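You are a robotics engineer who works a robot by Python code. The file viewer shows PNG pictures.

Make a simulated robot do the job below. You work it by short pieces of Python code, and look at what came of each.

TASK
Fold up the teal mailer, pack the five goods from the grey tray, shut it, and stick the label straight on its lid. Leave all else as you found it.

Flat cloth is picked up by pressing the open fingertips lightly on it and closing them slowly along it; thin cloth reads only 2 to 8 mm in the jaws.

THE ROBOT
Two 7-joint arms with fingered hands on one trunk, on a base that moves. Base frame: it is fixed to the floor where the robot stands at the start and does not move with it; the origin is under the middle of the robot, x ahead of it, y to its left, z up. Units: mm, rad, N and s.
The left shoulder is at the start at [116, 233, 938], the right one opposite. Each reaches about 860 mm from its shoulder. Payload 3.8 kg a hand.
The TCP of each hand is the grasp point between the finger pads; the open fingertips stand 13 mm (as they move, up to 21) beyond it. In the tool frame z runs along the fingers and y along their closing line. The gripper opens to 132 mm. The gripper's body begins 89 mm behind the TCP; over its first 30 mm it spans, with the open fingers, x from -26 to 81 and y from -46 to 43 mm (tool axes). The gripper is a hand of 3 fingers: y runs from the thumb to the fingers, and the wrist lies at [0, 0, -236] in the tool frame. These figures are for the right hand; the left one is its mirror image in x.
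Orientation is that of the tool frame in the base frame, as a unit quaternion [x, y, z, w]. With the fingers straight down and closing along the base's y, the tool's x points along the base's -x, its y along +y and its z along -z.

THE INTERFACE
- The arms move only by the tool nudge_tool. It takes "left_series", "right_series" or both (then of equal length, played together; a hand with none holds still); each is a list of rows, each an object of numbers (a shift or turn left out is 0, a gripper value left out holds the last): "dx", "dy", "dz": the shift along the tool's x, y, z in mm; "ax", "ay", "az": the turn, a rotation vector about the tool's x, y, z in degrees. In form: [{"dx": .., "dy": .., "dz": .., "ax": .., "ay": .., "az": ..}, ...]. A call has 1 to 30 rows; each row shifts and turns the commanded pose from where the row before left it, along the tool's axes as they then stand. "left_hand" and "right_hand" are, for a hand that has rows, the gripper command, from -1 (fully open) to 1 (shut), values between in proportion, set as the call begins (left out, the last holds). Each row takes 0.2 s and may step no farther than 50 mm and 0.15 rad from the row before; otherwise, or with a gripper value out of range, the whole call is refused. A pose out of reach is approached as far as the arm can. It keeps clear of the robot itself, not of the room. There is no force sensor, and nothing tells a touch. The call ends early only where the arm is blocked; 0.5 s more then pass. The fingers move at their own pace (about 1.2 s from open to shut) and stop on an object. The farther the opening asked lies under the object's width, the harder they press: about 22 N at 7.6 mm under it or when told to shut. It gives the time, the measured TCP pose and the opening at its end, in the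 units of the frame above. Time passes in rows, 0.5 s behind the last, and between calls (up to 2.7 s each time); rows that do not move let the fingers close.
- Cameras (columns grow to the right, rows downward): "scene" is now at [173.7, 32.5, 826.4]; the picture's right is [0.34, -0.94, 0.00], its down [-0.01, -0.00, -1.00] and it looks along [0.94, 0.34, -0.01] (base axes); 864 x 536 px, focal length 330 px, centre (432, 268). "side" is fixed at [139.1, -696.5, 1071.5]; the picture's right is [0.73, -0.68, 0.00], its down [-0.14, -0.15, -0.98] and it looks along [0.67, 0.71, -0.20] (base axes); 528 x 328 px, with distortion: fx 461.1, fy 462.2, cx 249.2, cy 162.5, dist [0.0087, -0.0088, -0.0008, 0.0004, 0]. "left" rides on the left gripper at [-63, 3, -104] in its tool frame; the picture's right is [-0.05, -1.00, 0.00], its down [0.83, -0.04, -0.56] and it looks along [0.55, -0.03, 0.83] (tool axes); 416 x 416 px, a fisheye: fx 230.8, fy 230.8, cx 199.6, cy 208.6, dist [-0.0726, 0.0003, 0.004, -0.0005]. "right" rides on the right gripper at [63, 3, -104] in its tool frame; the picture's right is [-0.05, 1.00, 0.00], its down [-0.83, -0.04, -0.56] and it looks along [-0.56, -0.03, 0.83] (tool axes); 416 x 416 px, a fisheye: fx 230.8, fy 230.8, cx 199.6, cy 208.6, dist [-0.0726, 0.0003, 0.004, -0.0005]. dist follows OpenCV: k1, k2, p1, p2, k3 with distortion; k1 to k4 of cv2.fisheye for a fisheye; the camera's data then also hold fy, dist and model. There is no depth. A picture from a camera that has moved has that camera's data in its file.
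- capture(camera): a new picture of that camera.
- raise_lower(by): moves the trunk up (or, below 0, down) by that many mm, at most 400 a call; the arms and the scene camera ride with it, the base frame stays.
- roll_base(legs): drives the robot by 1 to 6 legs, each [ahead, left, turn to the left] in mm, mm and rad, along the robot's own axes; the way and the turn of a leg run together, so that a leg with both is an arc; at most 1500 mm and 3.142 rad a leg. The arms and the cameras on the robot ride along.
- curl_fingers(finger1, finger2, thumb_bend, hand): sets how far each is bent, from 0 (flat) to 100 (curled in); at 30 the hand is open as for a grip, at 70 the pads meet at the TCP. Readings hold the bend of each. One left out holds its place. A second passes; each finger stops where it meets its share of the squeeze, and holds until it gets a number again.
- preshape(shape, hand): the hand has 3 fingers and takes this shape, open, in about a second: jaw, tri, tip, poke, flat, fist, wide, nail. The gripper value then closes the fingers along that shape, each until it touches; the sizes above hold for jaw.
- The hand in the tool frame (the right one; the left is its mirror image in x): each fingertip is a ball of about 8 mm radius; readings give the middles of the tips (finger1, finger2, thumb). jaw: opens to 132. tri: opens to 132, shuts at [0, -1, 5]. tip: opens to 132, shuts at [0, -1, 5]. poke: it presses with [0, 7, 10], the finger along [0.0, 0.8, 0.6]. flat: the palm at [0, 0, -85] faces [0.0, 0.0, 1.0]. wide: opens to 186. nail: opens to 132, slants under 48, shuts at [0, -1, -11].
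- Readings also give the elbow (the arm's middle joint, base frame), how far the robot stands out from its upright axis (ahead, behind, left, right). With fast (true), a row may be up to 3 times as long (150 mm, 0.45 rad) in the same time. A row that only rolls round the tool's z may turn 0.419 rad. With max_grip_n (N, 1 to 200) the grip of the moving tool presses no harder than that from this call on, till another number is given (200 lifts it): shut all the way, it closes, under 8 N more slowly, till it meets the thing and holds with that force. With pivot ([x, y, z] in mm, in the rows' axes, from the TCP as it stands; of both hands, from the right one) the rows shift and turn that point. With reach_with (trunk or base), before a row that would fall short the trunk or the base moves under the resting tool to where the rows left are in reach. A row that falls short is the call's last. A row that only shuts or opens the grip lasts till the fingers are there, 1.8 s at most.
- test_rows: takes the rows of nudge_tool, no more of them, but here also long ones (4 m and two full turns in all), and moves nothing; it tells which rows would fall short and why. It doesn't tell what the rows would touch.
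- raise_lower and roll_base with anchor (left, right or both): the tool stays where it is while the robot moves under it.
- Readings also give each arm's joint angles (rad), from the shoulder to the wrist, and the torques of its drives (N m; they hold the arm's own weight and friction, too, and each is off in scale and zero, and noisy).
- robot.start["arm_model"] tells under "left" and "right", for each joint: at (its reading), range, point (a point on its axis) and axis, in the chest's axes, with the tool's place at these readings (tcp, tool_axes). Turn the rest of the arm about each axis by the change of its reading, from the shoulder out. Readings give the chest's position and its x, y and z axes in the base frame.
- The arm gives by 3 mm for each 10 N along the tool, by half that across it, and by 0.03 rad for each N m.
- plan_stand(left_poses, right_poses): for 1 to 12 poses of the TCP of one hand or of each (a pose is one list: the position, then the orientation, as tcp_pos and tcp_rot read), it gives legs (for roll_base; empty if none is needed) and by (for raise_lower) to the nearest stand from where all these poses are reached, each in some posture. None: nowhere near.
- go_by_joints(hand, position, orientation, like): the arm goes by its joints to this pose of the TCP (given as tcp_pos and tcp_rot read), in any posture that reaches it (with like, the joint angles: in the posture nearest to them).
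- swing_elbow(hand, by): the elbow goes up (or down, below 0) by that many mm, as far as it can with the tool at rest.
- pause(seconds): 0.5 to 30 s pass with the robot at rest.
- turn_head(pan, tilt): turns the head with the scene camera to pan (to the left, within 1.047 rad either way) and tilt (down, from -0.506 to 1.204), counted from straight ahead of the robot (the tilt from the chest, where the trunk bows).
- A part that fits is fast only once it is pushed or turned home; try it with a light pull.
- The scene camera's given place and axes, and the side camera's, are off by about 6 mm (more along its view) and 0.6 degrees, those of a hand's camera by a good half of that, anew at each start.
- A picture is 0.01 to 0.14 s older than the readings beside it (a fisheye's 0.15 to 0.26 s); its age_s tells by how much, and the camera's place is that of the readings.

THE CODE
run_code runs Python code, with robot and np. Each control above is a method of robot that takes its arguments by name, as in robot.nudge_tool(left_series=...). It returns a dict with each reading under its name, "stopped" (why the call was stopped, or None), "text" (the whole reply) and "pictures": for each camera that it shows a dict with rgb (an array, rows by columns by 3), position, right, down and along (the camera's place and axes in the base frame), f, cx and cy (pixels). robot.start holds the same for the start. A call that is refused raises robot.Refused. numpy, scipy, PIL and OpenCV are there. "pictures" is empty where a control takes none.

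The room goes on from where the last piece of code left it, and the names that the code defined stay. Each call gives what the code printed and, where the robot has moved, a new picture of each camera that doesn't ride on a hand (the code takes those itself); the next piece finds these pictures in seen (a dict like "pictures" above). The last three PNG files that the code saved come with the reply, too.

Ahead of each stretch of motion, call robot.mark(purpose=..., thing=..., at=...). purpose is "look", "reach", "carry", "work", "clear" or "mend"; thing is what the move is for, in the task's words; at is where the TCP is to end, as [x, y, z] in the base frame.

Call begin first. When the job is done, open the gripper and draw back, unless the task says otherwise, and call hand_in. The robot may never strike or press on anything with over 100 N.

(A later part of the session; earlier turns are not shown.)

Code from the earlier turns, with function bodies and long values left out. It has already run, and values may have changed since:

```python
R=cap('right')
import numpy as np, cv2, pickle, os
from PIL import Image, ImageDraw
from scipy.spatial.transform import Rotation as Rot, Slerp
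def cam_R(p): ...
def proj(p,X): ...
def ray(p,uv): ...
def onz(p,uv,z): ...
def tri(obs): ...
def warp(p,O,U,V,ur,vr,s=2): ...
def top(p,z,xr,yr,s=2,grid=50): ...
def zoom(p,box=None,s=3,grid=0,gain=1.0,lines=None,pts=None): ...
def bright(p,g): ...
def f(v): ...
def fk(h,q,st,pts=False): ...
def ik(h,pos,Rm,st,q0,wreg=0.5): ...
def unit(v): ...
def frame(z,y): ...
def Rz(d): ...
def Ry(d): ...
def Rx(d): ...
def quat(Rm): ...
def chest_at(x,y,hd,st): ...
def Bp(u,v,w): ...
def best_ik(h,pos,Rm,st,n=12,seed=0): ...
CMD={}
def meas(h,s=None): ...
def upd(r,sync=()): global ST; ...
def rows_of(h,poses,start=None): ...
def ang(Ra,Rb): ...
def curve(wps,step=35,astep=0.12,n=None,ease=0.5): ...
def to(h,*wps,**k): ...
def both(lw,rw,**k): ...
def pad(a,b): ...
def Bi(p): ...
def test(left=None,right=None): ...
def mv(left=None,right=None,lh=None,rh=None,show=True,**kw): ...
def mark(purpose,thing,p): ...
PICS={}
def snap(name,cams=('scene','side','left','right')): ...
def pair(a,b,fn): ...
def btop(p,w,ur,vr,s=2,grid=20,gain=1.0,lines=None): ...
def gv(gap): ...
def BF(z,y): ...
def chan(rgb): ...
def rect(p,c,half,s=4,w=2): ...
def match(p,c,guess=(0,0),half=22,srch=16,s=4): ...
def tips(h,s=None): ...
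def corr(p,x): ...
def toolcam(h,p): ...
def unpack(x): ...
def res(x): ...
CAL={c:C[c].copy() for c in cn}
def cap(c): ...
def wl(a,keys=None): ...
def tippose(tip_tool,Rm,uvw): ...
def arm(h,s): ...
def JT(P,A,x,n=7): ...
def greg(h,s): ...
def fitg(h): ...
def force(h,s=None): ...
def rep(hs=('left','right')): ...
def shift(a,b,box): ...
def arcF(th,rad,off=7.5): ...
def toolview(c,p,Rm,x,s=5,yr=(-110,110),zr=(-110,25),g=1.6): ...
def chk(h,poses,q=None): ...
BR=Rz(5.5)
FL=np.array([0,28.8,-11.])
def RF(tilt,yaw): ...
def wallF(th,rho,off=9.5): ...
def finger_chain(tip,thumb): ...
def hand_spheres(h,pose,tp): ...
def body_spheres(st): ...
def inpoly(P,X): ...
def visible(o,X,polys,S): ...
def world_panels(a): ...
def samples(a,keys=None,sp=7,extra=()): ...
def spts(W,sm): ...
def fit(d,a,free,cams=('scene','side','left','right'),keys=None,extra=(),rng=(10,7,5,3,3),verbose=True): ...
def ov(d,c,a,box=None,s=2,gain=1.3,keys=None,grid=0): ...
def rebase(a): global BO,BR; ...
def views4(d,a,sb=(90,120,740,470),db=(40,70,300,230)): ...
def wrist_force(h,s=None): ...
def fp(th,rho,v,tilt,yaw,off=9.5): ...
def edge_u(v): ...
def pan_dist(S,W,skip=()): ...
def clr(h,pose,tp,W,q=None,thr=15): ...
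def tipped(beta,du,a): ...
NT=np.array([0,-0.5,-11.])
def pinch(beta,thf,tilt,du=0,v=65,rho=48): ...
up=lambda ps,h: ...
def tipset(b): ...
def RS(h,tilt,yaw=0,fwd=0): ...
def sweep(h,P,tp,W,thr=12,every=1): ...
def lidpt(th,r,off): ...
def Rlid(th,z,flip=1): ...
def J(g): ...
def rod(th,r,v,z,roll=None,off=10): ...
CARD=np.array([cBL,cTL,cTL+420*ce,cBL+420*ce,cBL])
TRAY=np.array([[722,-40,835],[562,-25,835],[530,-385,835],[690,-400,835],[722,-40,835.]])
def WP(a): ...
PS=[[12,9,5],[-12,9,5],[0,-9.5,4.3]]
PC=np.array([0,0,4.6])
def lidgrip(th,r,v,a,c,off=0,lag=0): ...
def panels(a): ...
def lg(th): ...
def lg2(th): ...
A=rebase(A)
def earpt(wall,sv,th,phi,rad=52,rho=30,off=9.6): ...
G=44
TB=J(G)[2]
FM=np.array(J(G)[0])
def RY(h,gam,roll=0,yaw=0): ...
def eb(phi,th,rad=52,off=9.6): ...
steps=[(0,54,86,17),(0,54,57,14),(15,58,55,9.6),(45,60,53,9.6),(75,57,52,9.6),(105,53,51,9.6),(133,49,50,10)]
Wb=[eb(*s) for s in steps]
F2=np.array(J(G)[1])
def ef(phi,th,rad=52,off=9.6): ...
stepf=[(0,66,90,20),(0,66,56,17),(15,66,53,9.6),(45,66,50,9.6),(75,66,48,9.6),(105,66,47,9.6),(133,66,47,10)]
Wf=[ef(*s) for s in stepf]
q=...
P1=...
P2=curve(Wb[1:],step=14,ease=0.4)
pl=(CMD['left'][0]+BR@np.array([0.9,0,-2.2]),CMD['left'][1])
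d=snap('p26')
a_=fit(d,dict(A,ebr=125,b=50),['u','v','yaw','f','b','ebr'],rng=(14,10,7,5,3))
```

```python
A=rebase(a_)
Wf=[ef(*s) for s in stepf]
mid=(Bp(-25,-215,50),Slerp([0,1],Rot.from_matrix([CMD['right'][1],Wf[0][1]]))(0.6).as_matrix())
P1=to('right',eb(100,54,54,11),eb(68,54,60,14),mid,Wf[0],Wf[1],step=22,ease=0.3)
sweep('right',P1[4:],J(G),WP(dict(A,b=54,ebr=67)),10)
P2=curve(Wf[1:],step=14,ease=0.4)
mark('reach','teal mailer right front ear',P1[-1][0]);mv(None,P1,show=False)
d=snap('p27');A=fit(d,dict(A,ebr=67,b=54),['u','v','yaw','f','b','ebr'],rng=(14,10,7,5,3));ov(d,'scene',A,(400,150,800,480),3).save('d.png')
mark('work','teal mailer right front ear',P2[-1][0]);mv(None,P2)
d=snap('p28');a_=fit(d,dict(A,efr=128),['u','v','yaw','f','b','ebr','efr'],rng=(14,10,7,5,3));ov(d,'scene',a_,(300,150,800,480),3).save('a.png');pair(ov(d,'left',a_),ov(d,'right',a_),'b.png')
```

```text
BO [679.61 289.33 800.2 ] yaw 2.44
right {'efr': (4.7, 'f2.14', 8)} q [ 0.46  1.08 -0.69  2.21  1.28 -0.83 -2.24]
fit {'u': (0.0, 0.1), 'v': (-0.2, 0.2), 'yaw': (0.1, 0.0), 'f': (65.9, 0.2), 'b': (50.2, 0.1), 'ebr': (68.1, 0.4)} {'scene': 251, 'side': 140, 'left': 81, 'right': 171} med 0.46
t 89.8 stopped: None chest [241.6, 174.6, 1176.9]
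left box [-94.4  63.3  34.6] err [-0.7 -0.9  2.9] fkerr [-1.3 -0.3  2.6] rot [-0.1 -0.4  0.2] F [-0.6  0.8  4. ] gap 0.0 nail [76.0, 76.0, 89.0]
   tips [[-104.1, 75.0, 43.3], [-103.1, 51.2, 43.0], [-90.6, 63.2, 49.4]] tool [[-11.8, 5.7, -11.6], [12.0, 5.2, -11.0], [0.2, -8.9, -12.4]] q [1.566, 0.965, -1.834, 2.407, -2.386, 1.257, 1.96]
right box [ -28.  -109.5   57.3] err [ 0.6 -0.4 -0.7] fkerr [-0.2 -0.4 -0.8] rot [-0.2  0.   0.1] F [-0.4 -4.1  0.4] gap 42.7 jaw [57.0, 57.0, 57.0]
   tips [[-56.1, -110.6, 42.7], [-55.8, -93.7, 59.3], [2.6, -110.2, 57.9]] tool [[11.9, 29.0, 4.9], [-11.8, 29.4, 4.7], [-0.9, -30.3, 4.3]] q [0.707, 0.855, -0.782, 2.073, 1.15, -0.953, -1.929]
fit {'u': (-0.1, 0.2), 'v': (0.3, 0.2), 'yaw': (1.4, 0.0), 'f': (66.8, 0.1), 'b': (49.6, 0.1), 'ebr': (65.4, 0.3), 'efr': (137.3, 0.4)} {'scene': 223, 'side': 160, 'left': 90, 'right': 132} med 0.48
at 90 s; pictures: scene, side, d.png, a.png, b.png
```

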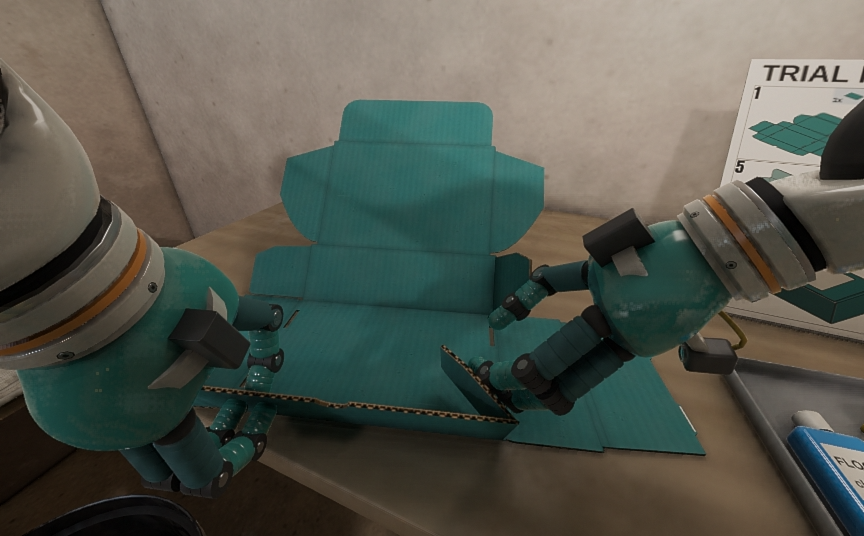

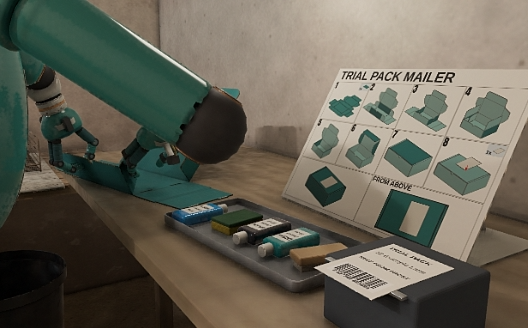

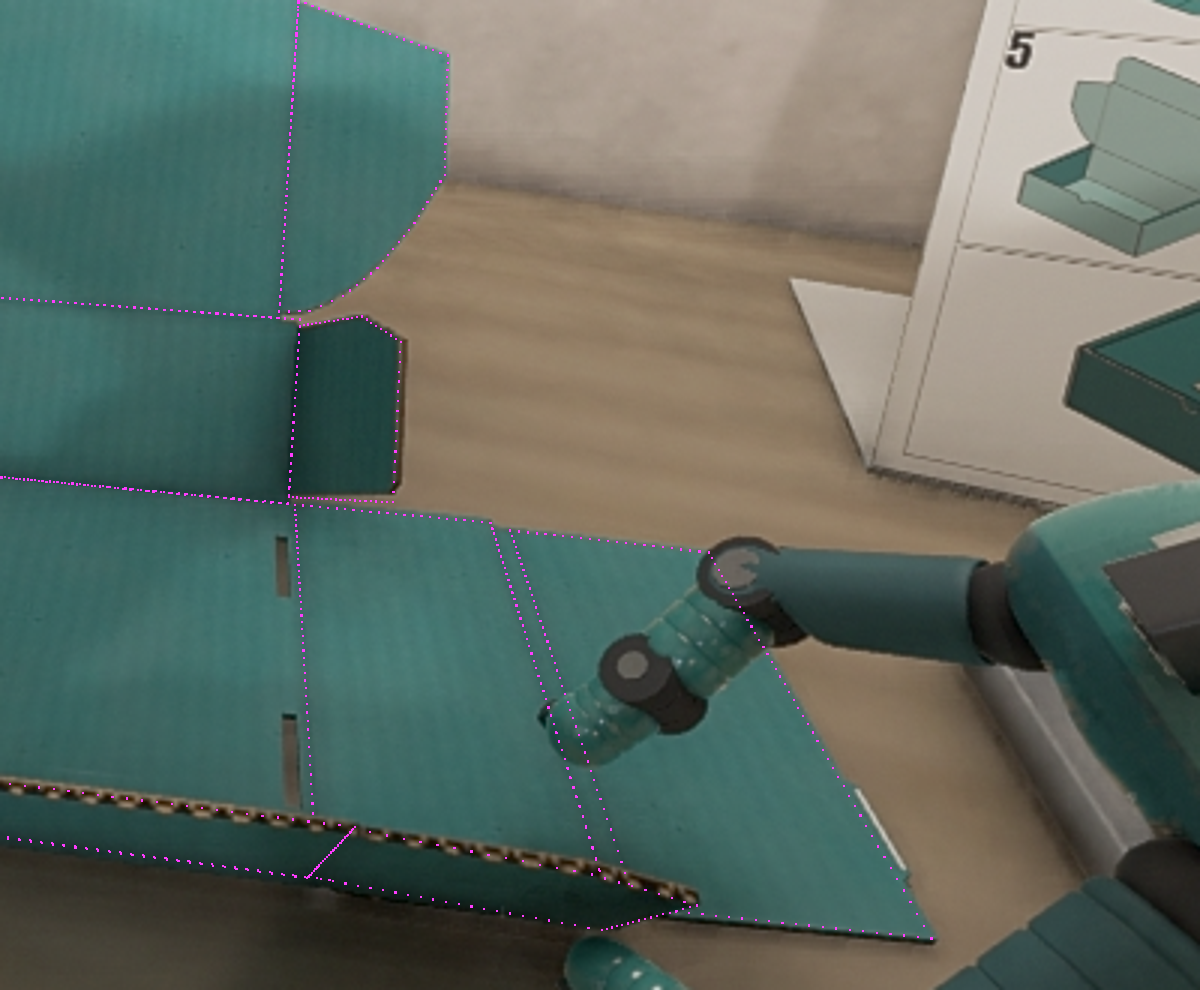

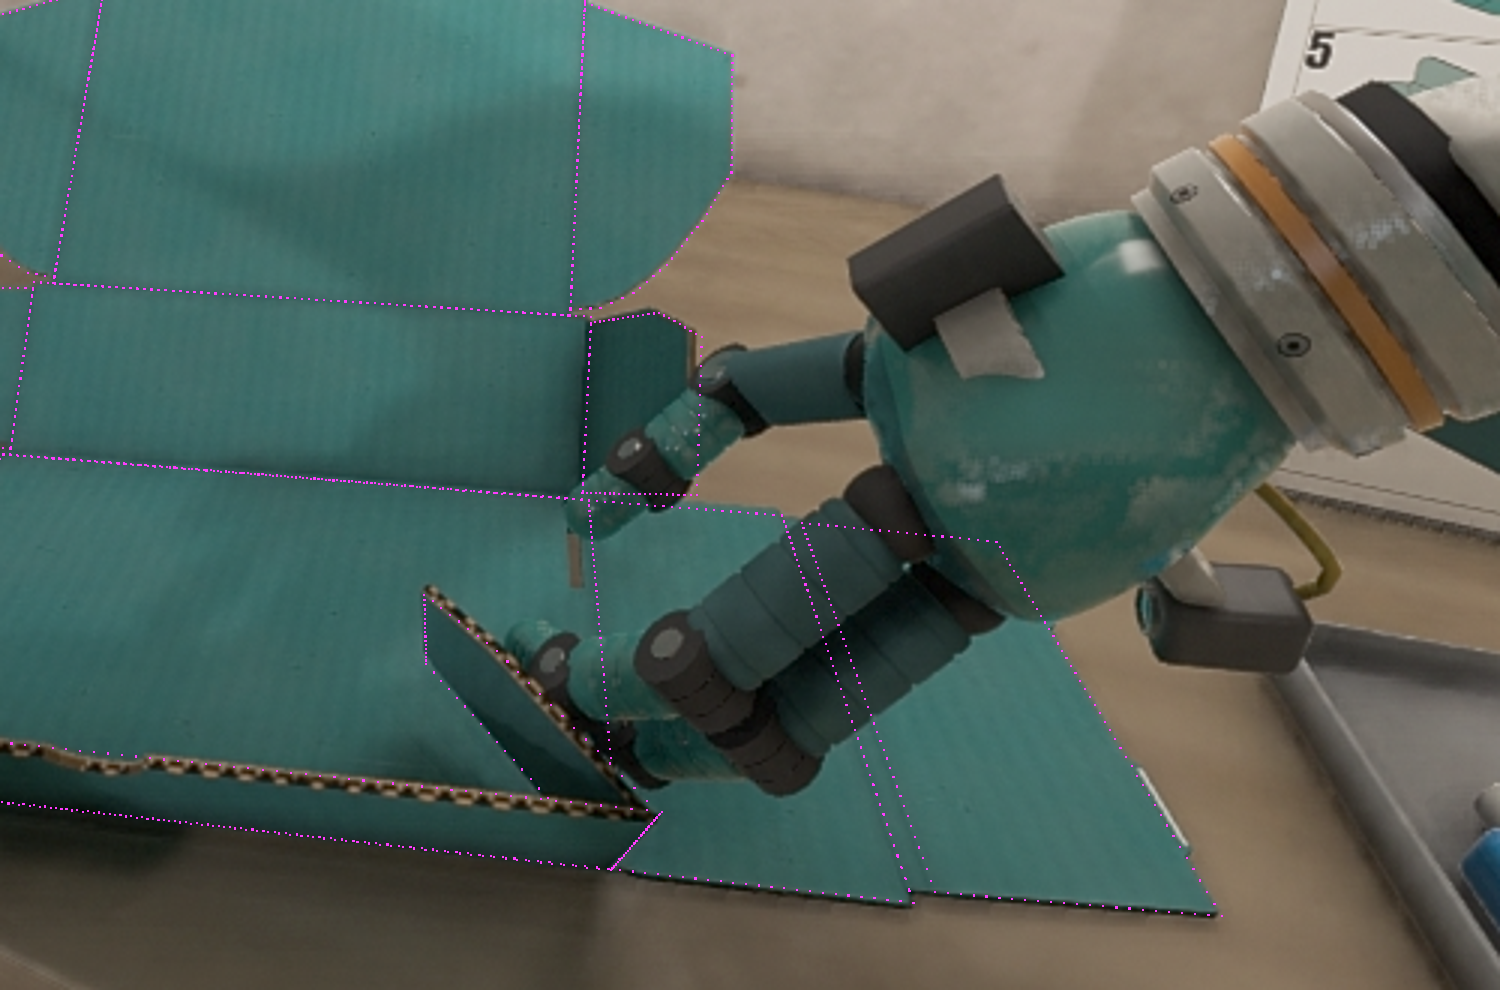

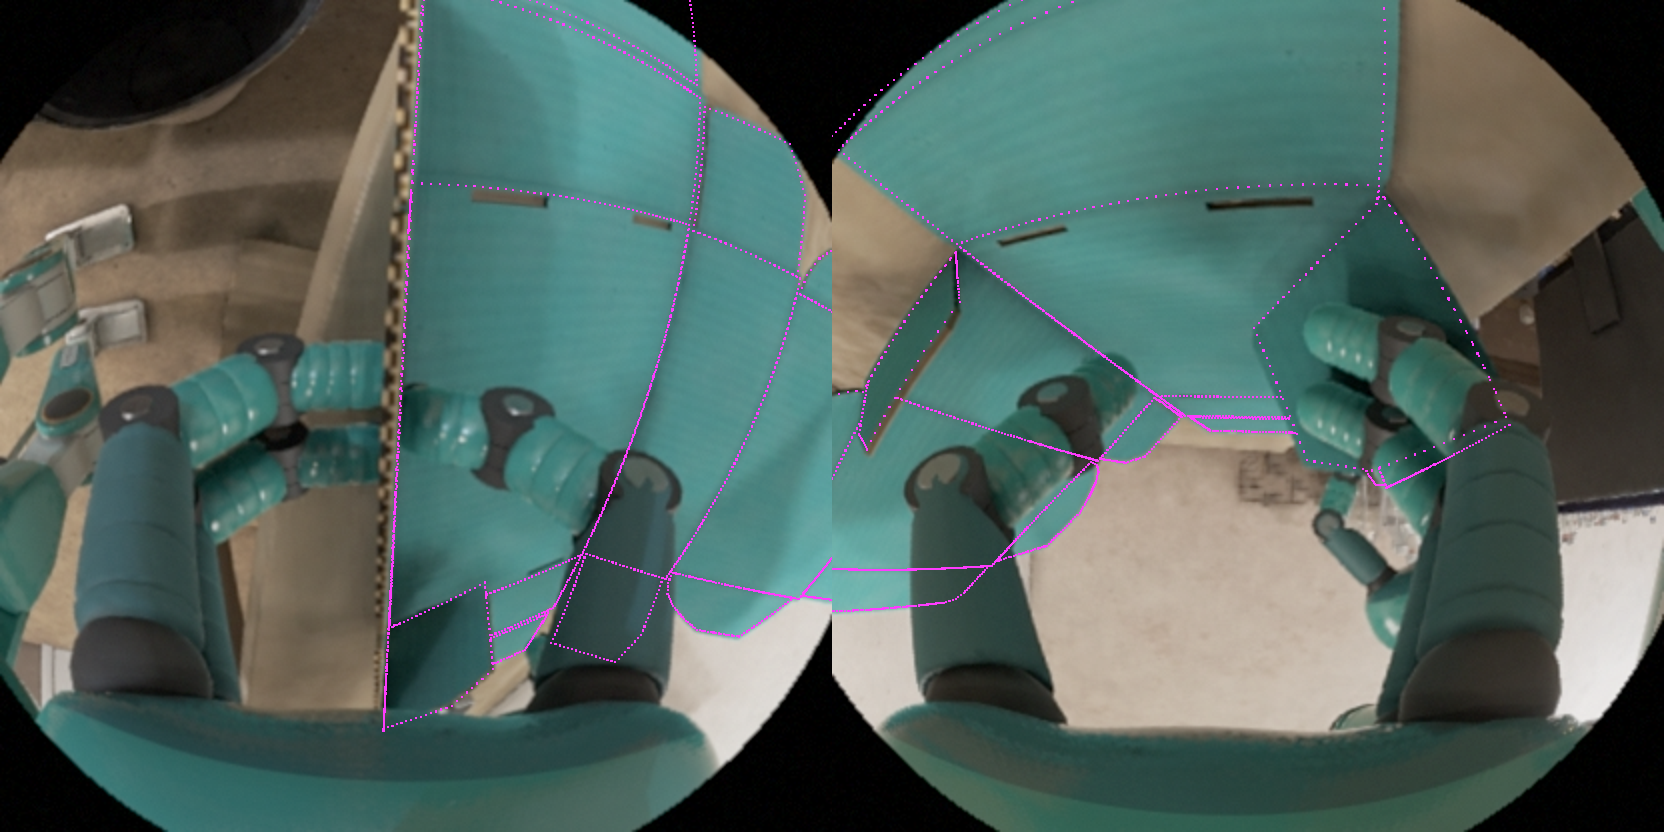

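```python
A=rebase(a_)
r1=PICS['p1']['right'];s1=PICS['p1']['scene'];r2=PICS['p2']['right'];s2=PICS['p2']['scene'];r0=corr(R,CAL['right'])
def mosaic(ims,fn,cols=2):
    w=max(i.size[0] for i in ims);h=max(i.size[1] for i in ims);o=Image.new('RGB',(w*cols,h*-(-len(ims)//cols)))
    for k,i in enumerate(ims): o.paste(i,(k%cols*w,k//cols*h))
    o.save(fn)
mosaic([top(bright(c,1.3),822,(500,760),(-420,10),1.9,20) for c in (r1,s1,r2,PICS['p1']['side'])],'a.png')
```

```text
BO [679.47 289.66 800.2 ] yaw 3.8
at 90 s; pictures: a.png
```

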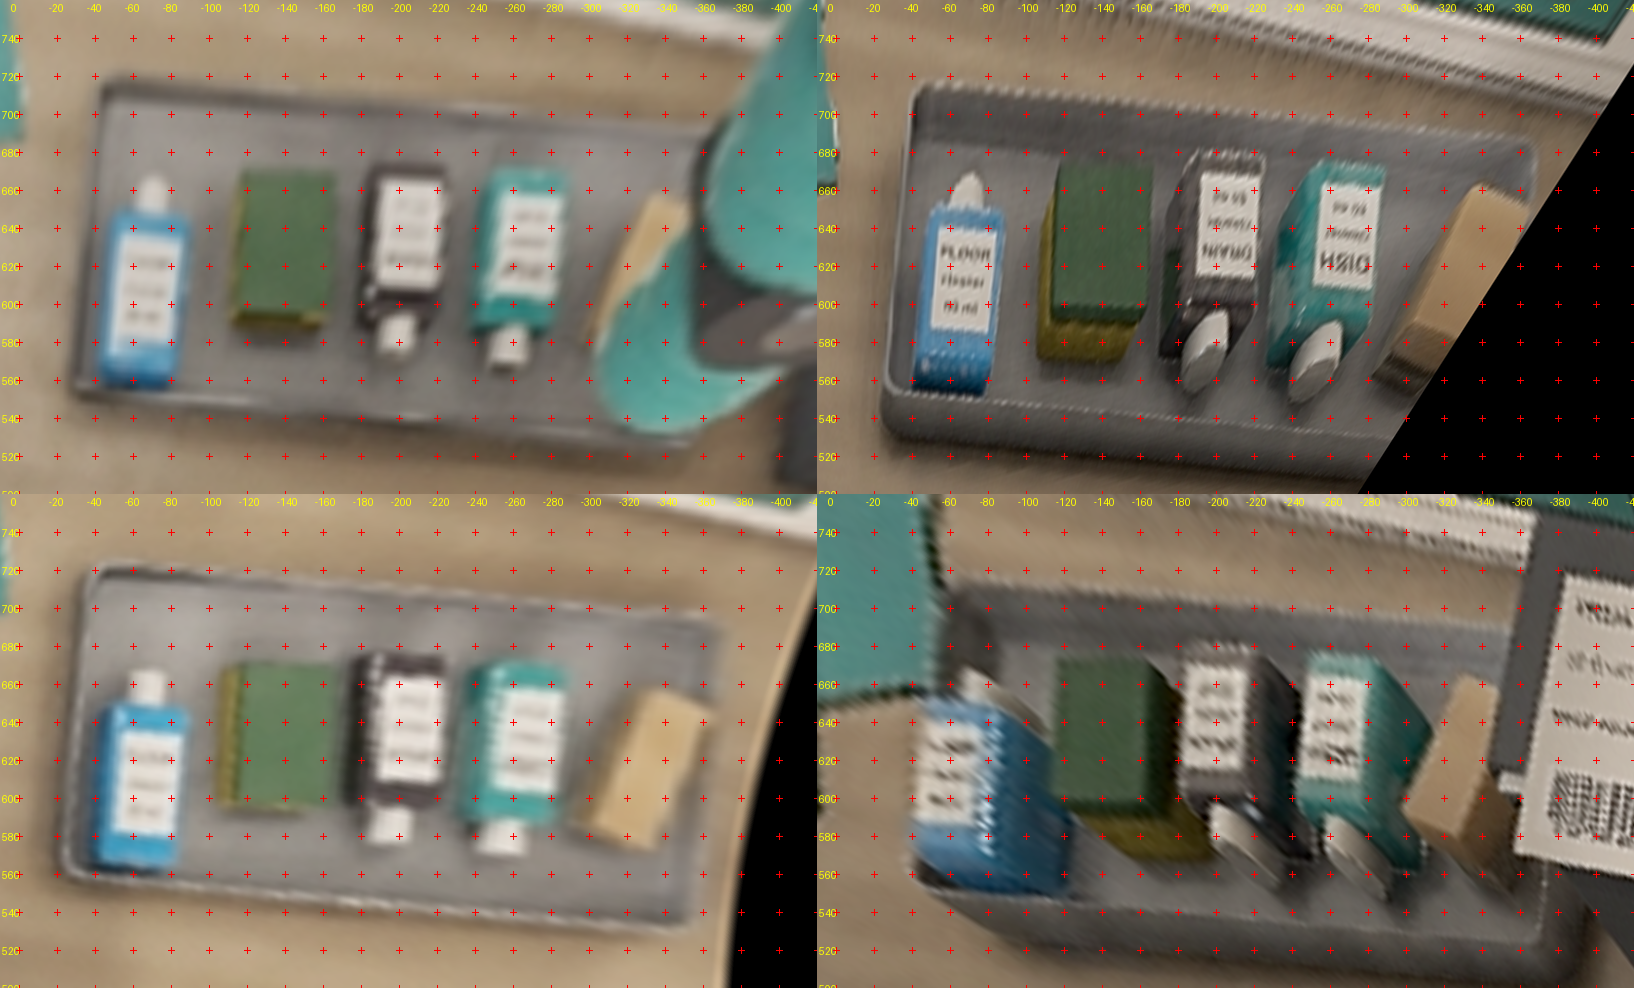

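```python
import os
d=snap('c2_0')
print(A)
views4(d,A)
rep()
```

```text
{'f': 66.83384434596958, 'u': 0.0, 'yaw': 0.0, 'v': 0.0, 'efl': 0.6911266426657161, 'efr': 137.326491785184, 'b': 49.58543911794749, 'lid': -4.124021829523823, 'ebr': 65.44193438289186}
t 89.8 stopped: None chest [241.6, 174.6, 1176.9]
left box [-92.7  65.2  34.6] err [-0.8 -0.9  2.9] fkerr [-1.3 -0.2  2.6] rot [-0.1 -0.4  0.2] F [-0.6  0.8  4. ] gap 0.0 nail [76.0, 76.0, 89.0]
   tips [[-102.2, 77.1, 43.3], [-101.7, 53.3, 43.0], [-89.0, 65.0, 49.4]] tool [[-11.8, 5.7, -11.6], [12.0, 5.2, -11.0], [0.2, -8.9, -12.4]] q [1.566, 0.965, -1.834, 2.407, -2.386, 1.257, 1.96]
right box [ -30.5 -109.2   57.3] err [ 0.6 -0.4 -0.7] fkerr [-0.2 -0.4 -0.8] rot [-0.2  0.   0.1] F [-0.5 -4.1  0.4] gap 42.7 jaw [57.0, 57.0, 57.0]
   tips [[-58.6, -109.6, 42.7], [-57.9, -92.7, 59.3], [0.1, -110.6, 57.9]] tool [[11.9, 29.0, 4.9], [-11.8, 29.4, 4.7], [-0.9, -30.3, 4.3]] q [0.707, 0.855, -0.782, 2.073, 1.15, -0.953, -1.929]
at 90 s; pictures: a.png, b.png, c.png
```

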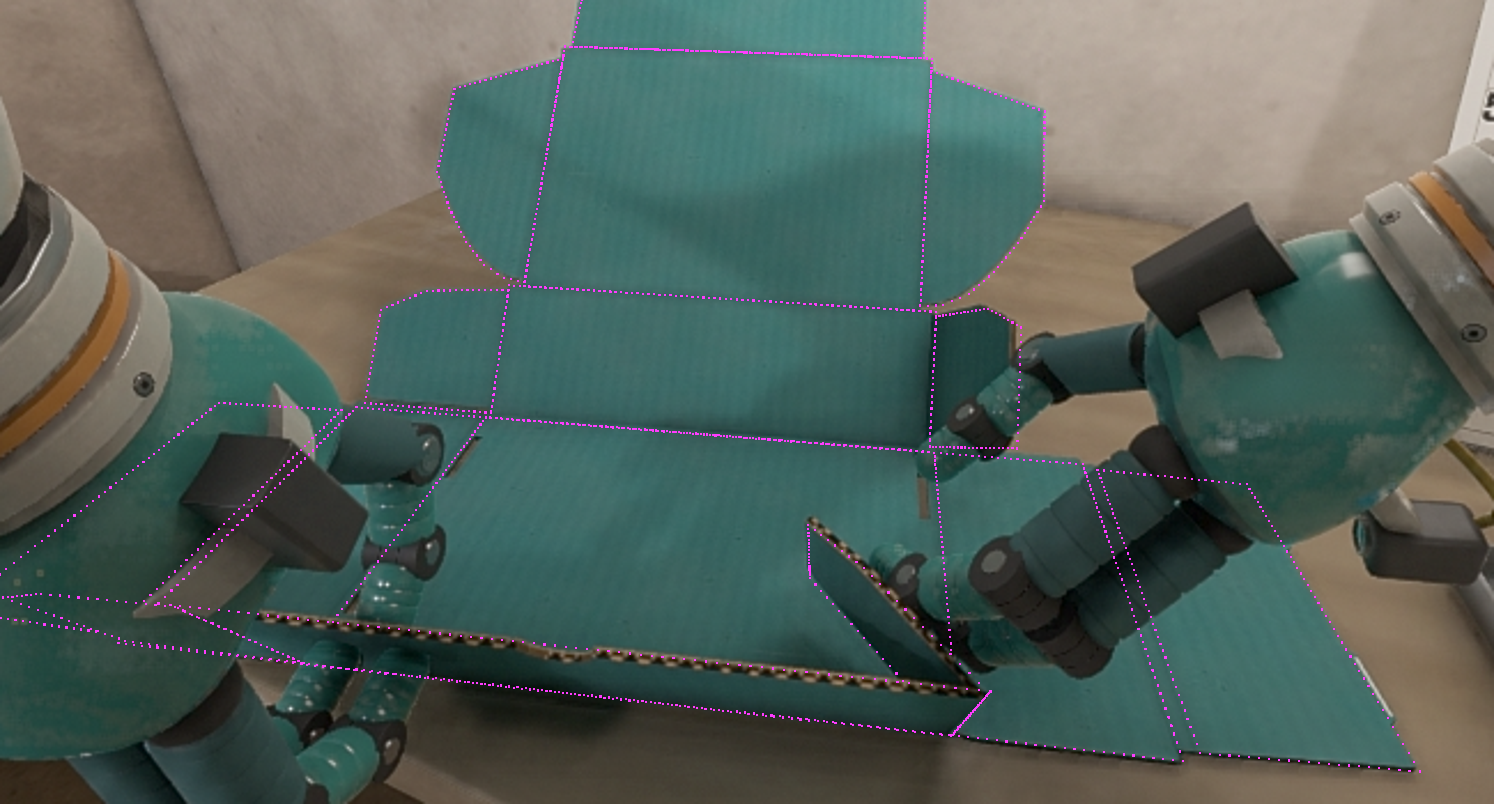

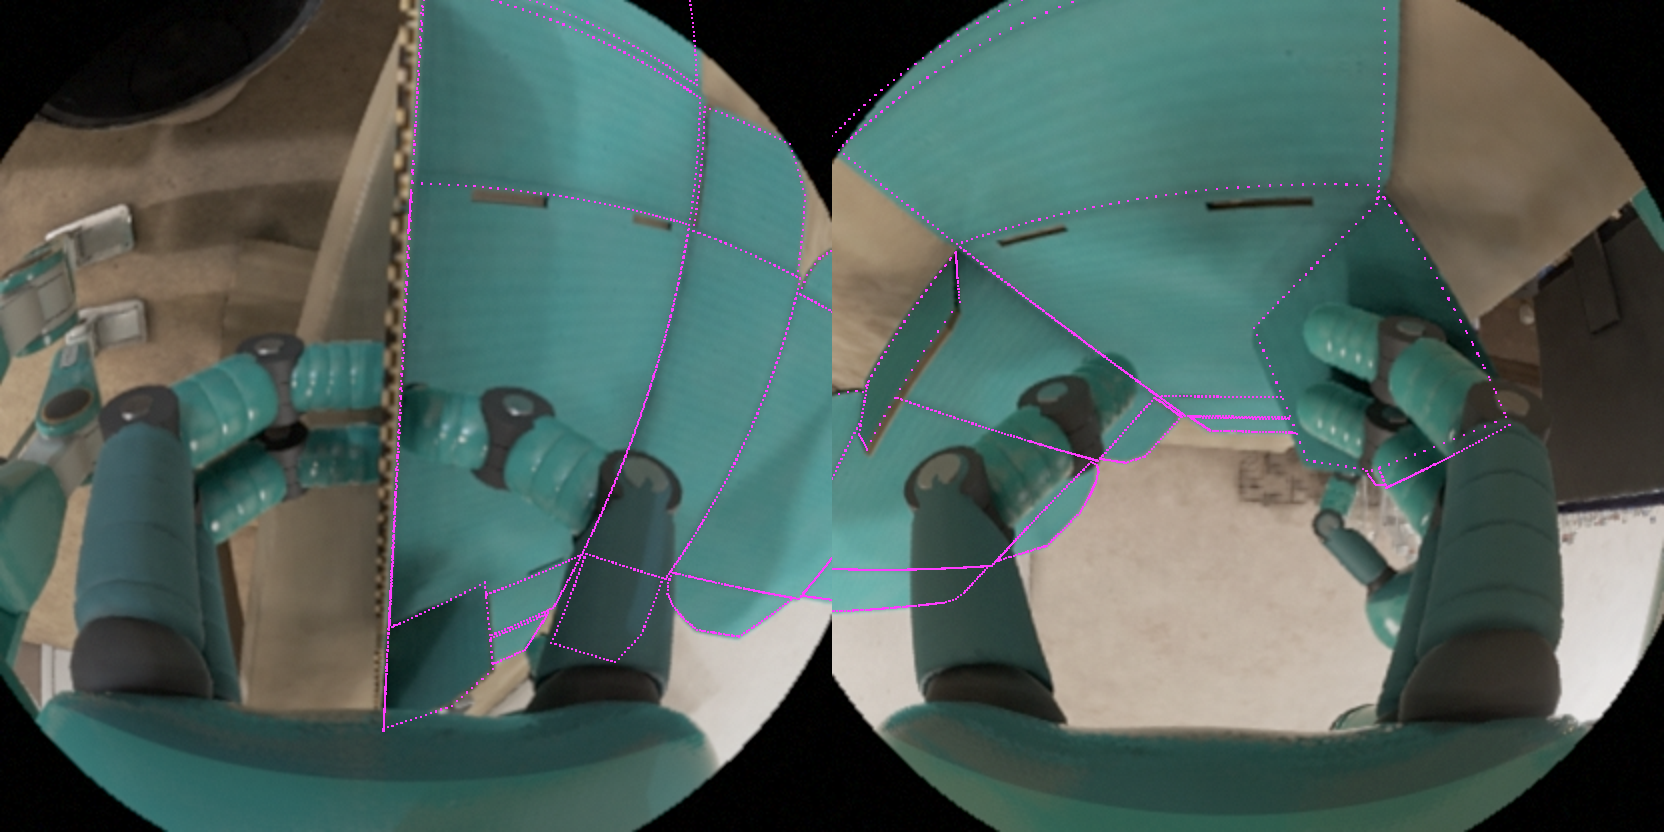

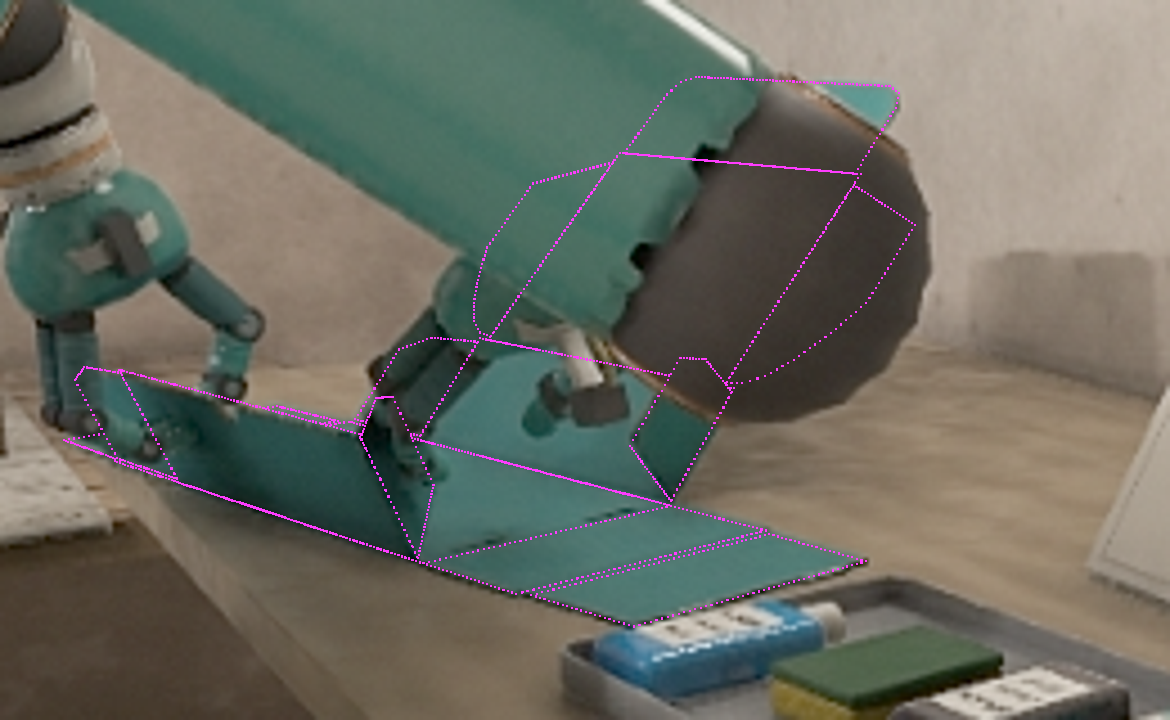

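```python
print(Bi(CMD['left'][0]), Bi(pinch(0,66.8,21)[0]), ang(CMD['left'][1],pinch(0,66.8,21)[1]))
print('NT',NT,'TB',TB,'F2',F2,'PC',PC,'PS',PS,'FL',FL)
print(Bi(CMD['right'][0]), Bi(ef(133,66,47,10)[0]))
print([Bi(p).round(0) for p in TRAY])
TH=lambda g:np.array([0,-g/2-8.7,4.4])
def wingpt(sv,th,r,off,u):
    t=np.radians(th);return (u,sv*(120+r*np.cos(t)+off*np.sin(t)),1.1+r*np.sin(t)-off*np.cos(t))
pre=tippose(TH(44),RS('right',42),(-40,-292,24))
und=tippose(TH(44),RS('right',42),(-40,-256,13))
mid=(Bp(-35,-215,78),BR@frame((0,0.68,-0.73),(-0.7,0.5,0.5)))
wR=[ef(100,66,47,12),ef(66,66,47,16),mid,tippose(TH(44),RS('right',42),(-40,-290,52)),pre]
P=to('right',*wR,step=30)
print(len(P));test(right=P)
a0=dict(A,efr=67)
sweep('right',P[5:],J(44),WP(a0))
Wt=dict(tipped(14.5,0,a0),card=CARD,tray=TRAY)
sweep('right',P[-6:],J(44),Wt)
sweep('right',curve([pre,und],n=5),J(44),Wt)
for p in P: print(Bi(p[0]).round(0),end=' ')
```

```text
[-91.99  66.1   31.66] [-91.93  65.    34.87] 0.011157024729715796
NT [  0.   -0.5 -11. ] TB [0, -30.7, 4.4] F2 [-12.   30.5   5. ] PC [0.  0.  4.6] PS [[12, 9, 5], [-12, 9, 5], [0, -9.5, 4.3]] FL [  0.   28.8 -11. ]
[ -31.07 -108.77   58.01] [ -28.61 -109.14   58.01]
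[array([  21., -332.,   35.]), array([-138., -306.,   35.]), array([-194., -663.,   35.]), array([ -35., -689.,   35.]), array([  21., -332.,   35.])]
21
every row is in reach
right fingertips at the last pose, as now bent (base frame): [[644.0, 39.0, 863.0], [668.0, 41.0, 863.0], [659.0, -5.0, 824.0]]
right {'tray': (-8.9, 'th.8', 15)} q [ 0.55  1.18 -0.6   1.89  1.79 -1.06 -1.05]
right {'tray': (-8.9, 'th.8', 5)} q [ 0.54  1.17 -0.59  1.89  1.79 -1.07 -1.05]
right {'ir': (1.6, 'th.9', 4), 'tray': (-8.7, 'th.7', 0), 'table': (4.7, 'th.14', 4), 'sr': (11.3, 'f1.14', 4)} q [ 0.58  1.09 -0.64  1.91  1.69 -1.04 -0.96]
[ -25. -121.   60.] [ -22. -137.   61.] [ -28. -156.   58.] [ -33. -170.   57.] [ -33. -179.   58.] [ -34. -186.   61.] [ -34. -192.   64.] [ -34. -197.   69.] [ -34. -202.   73.] [ -35. -207.   76.] [ -35. -214.   78.] [ -35. -222.   78.] [ -36. -231.   78.] [ -37. -240.   78.] [ -38. -249.   78.] [ -39. -257.   77.] [ -39. -263.   77.] [ -40. -267.   76.] [ -40. -270.   76.] [ -40. -271.   65.] [ -40. -272.   48.]
at 90 s; pictures: scene, side
```

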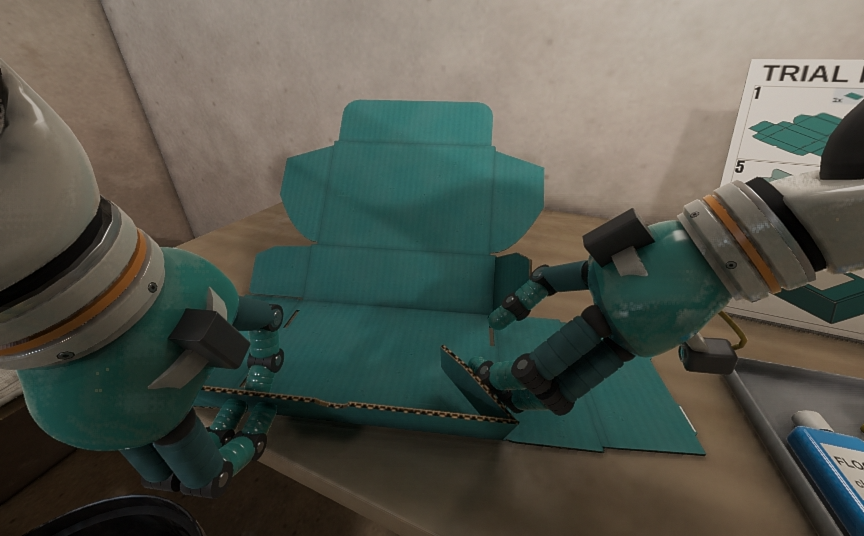

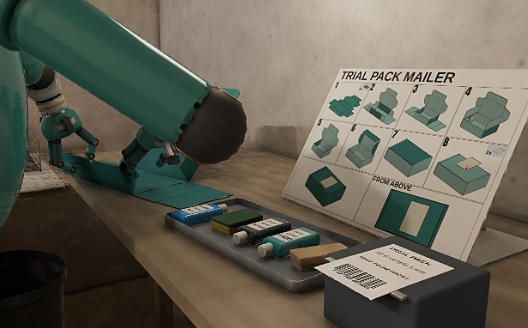

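```python
TRAY=np.array([[718,-42,822],[555,-28,822],[530,-350,822],[695,-365,822],[718,-42,822]],float)
print([Bi(p).round(0) for p in TRAY])
g=50;UW=-54
Rw=RS('right',38)
pre=tippose(TH(g),Rw,(UW,-286,27))
und0=tippose(TH(g),Rw,(UW,-275,18.5))
und=tippose(TH(g),Rw,(UW,-257,13))
mid=(Bp(-40,-215,72),BR@frame((0,0.66,-0.75),(-0.7,0.53,0.47)))
wR=[ef(100,66,47,12),ef(70,66,47,18),mid,tippose(TH(g),Rw,(UW,-280,45)),pre]
P=to('right',*wR,step=30,astep=0.14,ease=0.3)
print(len(P));test(right=P)
sweep('right',P[5:],J(g),WP(a0))
Wt=dict(tipped(14.5,0,a0),card=CARD,tray=TRAY)
sweep('right',P[-4:],J(g),Wt)
sweep('right',curve([pre,und0,und],n=6),J(g),Wt)
for p in P: print(Bi(p[0]).round(0),end=' ')
offL=CMD['left'][0]-pinch(0,66.8,21)[0];RoffL=pinch(0,66.8,21)[1].T@CMD['left'][1]
def pinL(beta,thf,tilt,dz=0):
    p,Rm=pinch(beta,thf,tilt);return (p+np.array([offL[0],offL[1],dz]),Rm@RoffL)
PL=to('left',pinL(3,66.8,18,-1.5),pinL(8,66.8,13,-1.5),pinL(14.5,66.8,6.5,-1.5),n=5)
test(left=PL)
```

```text
[array([  16., -333.,   22.]), array([-145., -309.,   22.]), array([-192., -628.,   22.]), array([ -28., -654.,   22.]), array([  16., -333.,   22.])]
17
every row is in reach
right fingertips at the last pose, as now bent (base frame): [[629.0, 50.0, 865.0], [653.0, 51.0, 865.0], [644.0, 2.0, 829.0]]
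right {'tray': (10.0, 'th.8', 11)} q [ 0.56  1.18 -0.6   1.99  1.68 -1.08 -0.91]
right {'ir': (2.3, 'th.14', 1), 'tray': (10.0, 'th.8', 3)} q [ 0.56  1.18 -0.61  1.99  1.68 -1.08 -0.91]
right {'ir': (3.5, 'th.9', 5), 'tray': (8.8, 'th.7', 1), 'table': (4.7, 'th.14', 5), 'or': (8.6, 'f1.14', 5), 'sr': (6.3, 'f1.14', 5)} q [ 0.6   1.11 -0.67  1.99  1.59 -1.06 -0.84]
[ -23. -126.   61.] [ -24. -147.   60.] [ -31. -167.   57.] [ -33. -178.   58.] [ -35. -187.   60.] [ -36. -194.   64.] [ -37. -200.   67.] [ -38. -206.   70.] [ -39. -213.   72.] [ -41. -220.   72.] [ -44. -227.   72.] [ -47. -233.   72.] [ -50. -239.   71.] [ -52. -245.   71.] [ -53. -251.   70.] [ -54. -256.   69.] [ -54. -262.   51.] every row is in reach
left fingertips at the last pose, as now bent (base frame): [[588.0, 361.0, 887.0], [589.0, 337.0, 887.0], [603.0, 350.0, 889.0]]
at 90 s; pictures: scene, side
```

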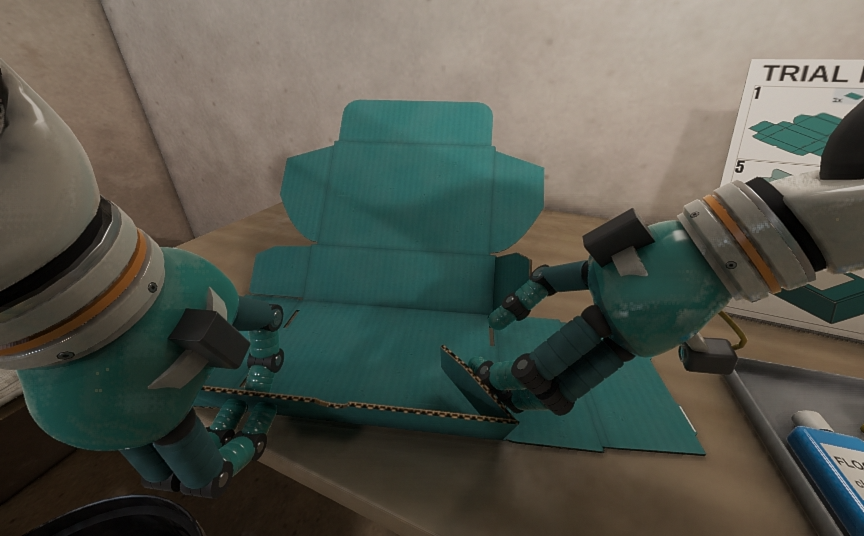

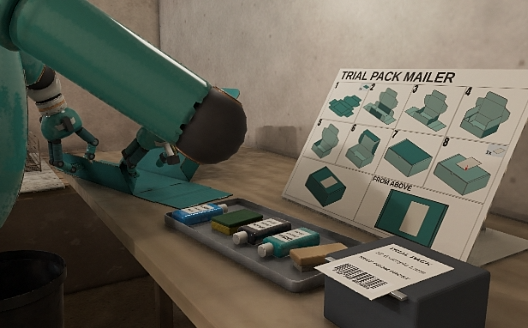

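```python
pre=tippose(TH(44),Rw,(UW,-286,28))
wR=[ef(100,66,47,12),ef(70,66,47,18),mid,tippose(TH(44),Rw,(UW,-281,46)),pre]
P=to('right',*wR,step=30,astep=0.14,ease=0.3)
n=len(P)
Lr=[CMD['left']]*(n-3)+PL
mark('reach','right side wall of the teal mailer',pre[0])
mv(left=Lr,right=P)
d=snap('c2_1')
at=dict(a0,pitch=14.5,z=76*np.sin(np.radians(14.5)),u=76*(1-np.cos(np.radians(14.5))),b=47)
at=fit(d,at,['u','v','yaw','pitch','z','f','b','efr','ebr'])
views4(d,at,sb=(130,120,780,500))
```

```text
t 94.7 stopped: None chest [241.7, 173.9, 1178.2]
left box [-81.1  65.1  75.9] err [-2.9 -1.   1.6] fkerr [-2.  -0.8  0.8] rot [-0.  -0.3 -0. ] F [ 0.3 -0.4 -0.8] gap 0.0 nail [75.0, 76.0, 89.0]
   tips [[-88.0, 77.0, 86.7], [-87.7, 53.2, 86.2], [-73.8, 64.8, 89.3]] tool [[-11.8, 5.7, -11.6], [12.0, 5.2, -11.0], [0.2, -8.9, -12.4]] q [1.728, 1.028, -1.772, 2.246, -1.82, 1.115, 1.593]
right box [ -54.6 -265.8   49.4] err [-0.6 -1.3 -1. ] fkerr [ 0.4 -0.4  0.1] rot [ 0.1 -0.   0.2] F [-0.  -1.7 -0.9] gap 43.4 jaw [57.0, 57.0, 57.0]
   tips [[-66.6, -240.0, 63.4], [-42.3, -239.3, 63.9], [-53.6, -287.0, 27.3]] tool [[11.9, 29.0, 4.9], [-12.4, 29.8, 4.9], [-0.9, -30.3, 4.3]] q [0.574, 1.201, -0.642, 1.983, 1.705, -1.051, -0.932]
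fit {'u': (0.6, 0.2), 'v': (0.4, 0.2), 'yaw': (-0.8, 0.0), 'pitch': (13.2, 0.1), 'z': (19.3, 0.2), 'f': (67.6, 0.2), 'b': (46.9, 0.1), 'efr': (66.6, 0.3), 'ebr': (69.0, 0.4)} {'scene': 249, 'side': 176, 'left': 80, 'right': 135} med 0.37
at 95 s; pictures: scene, side, a.png, b.png, c.png
```

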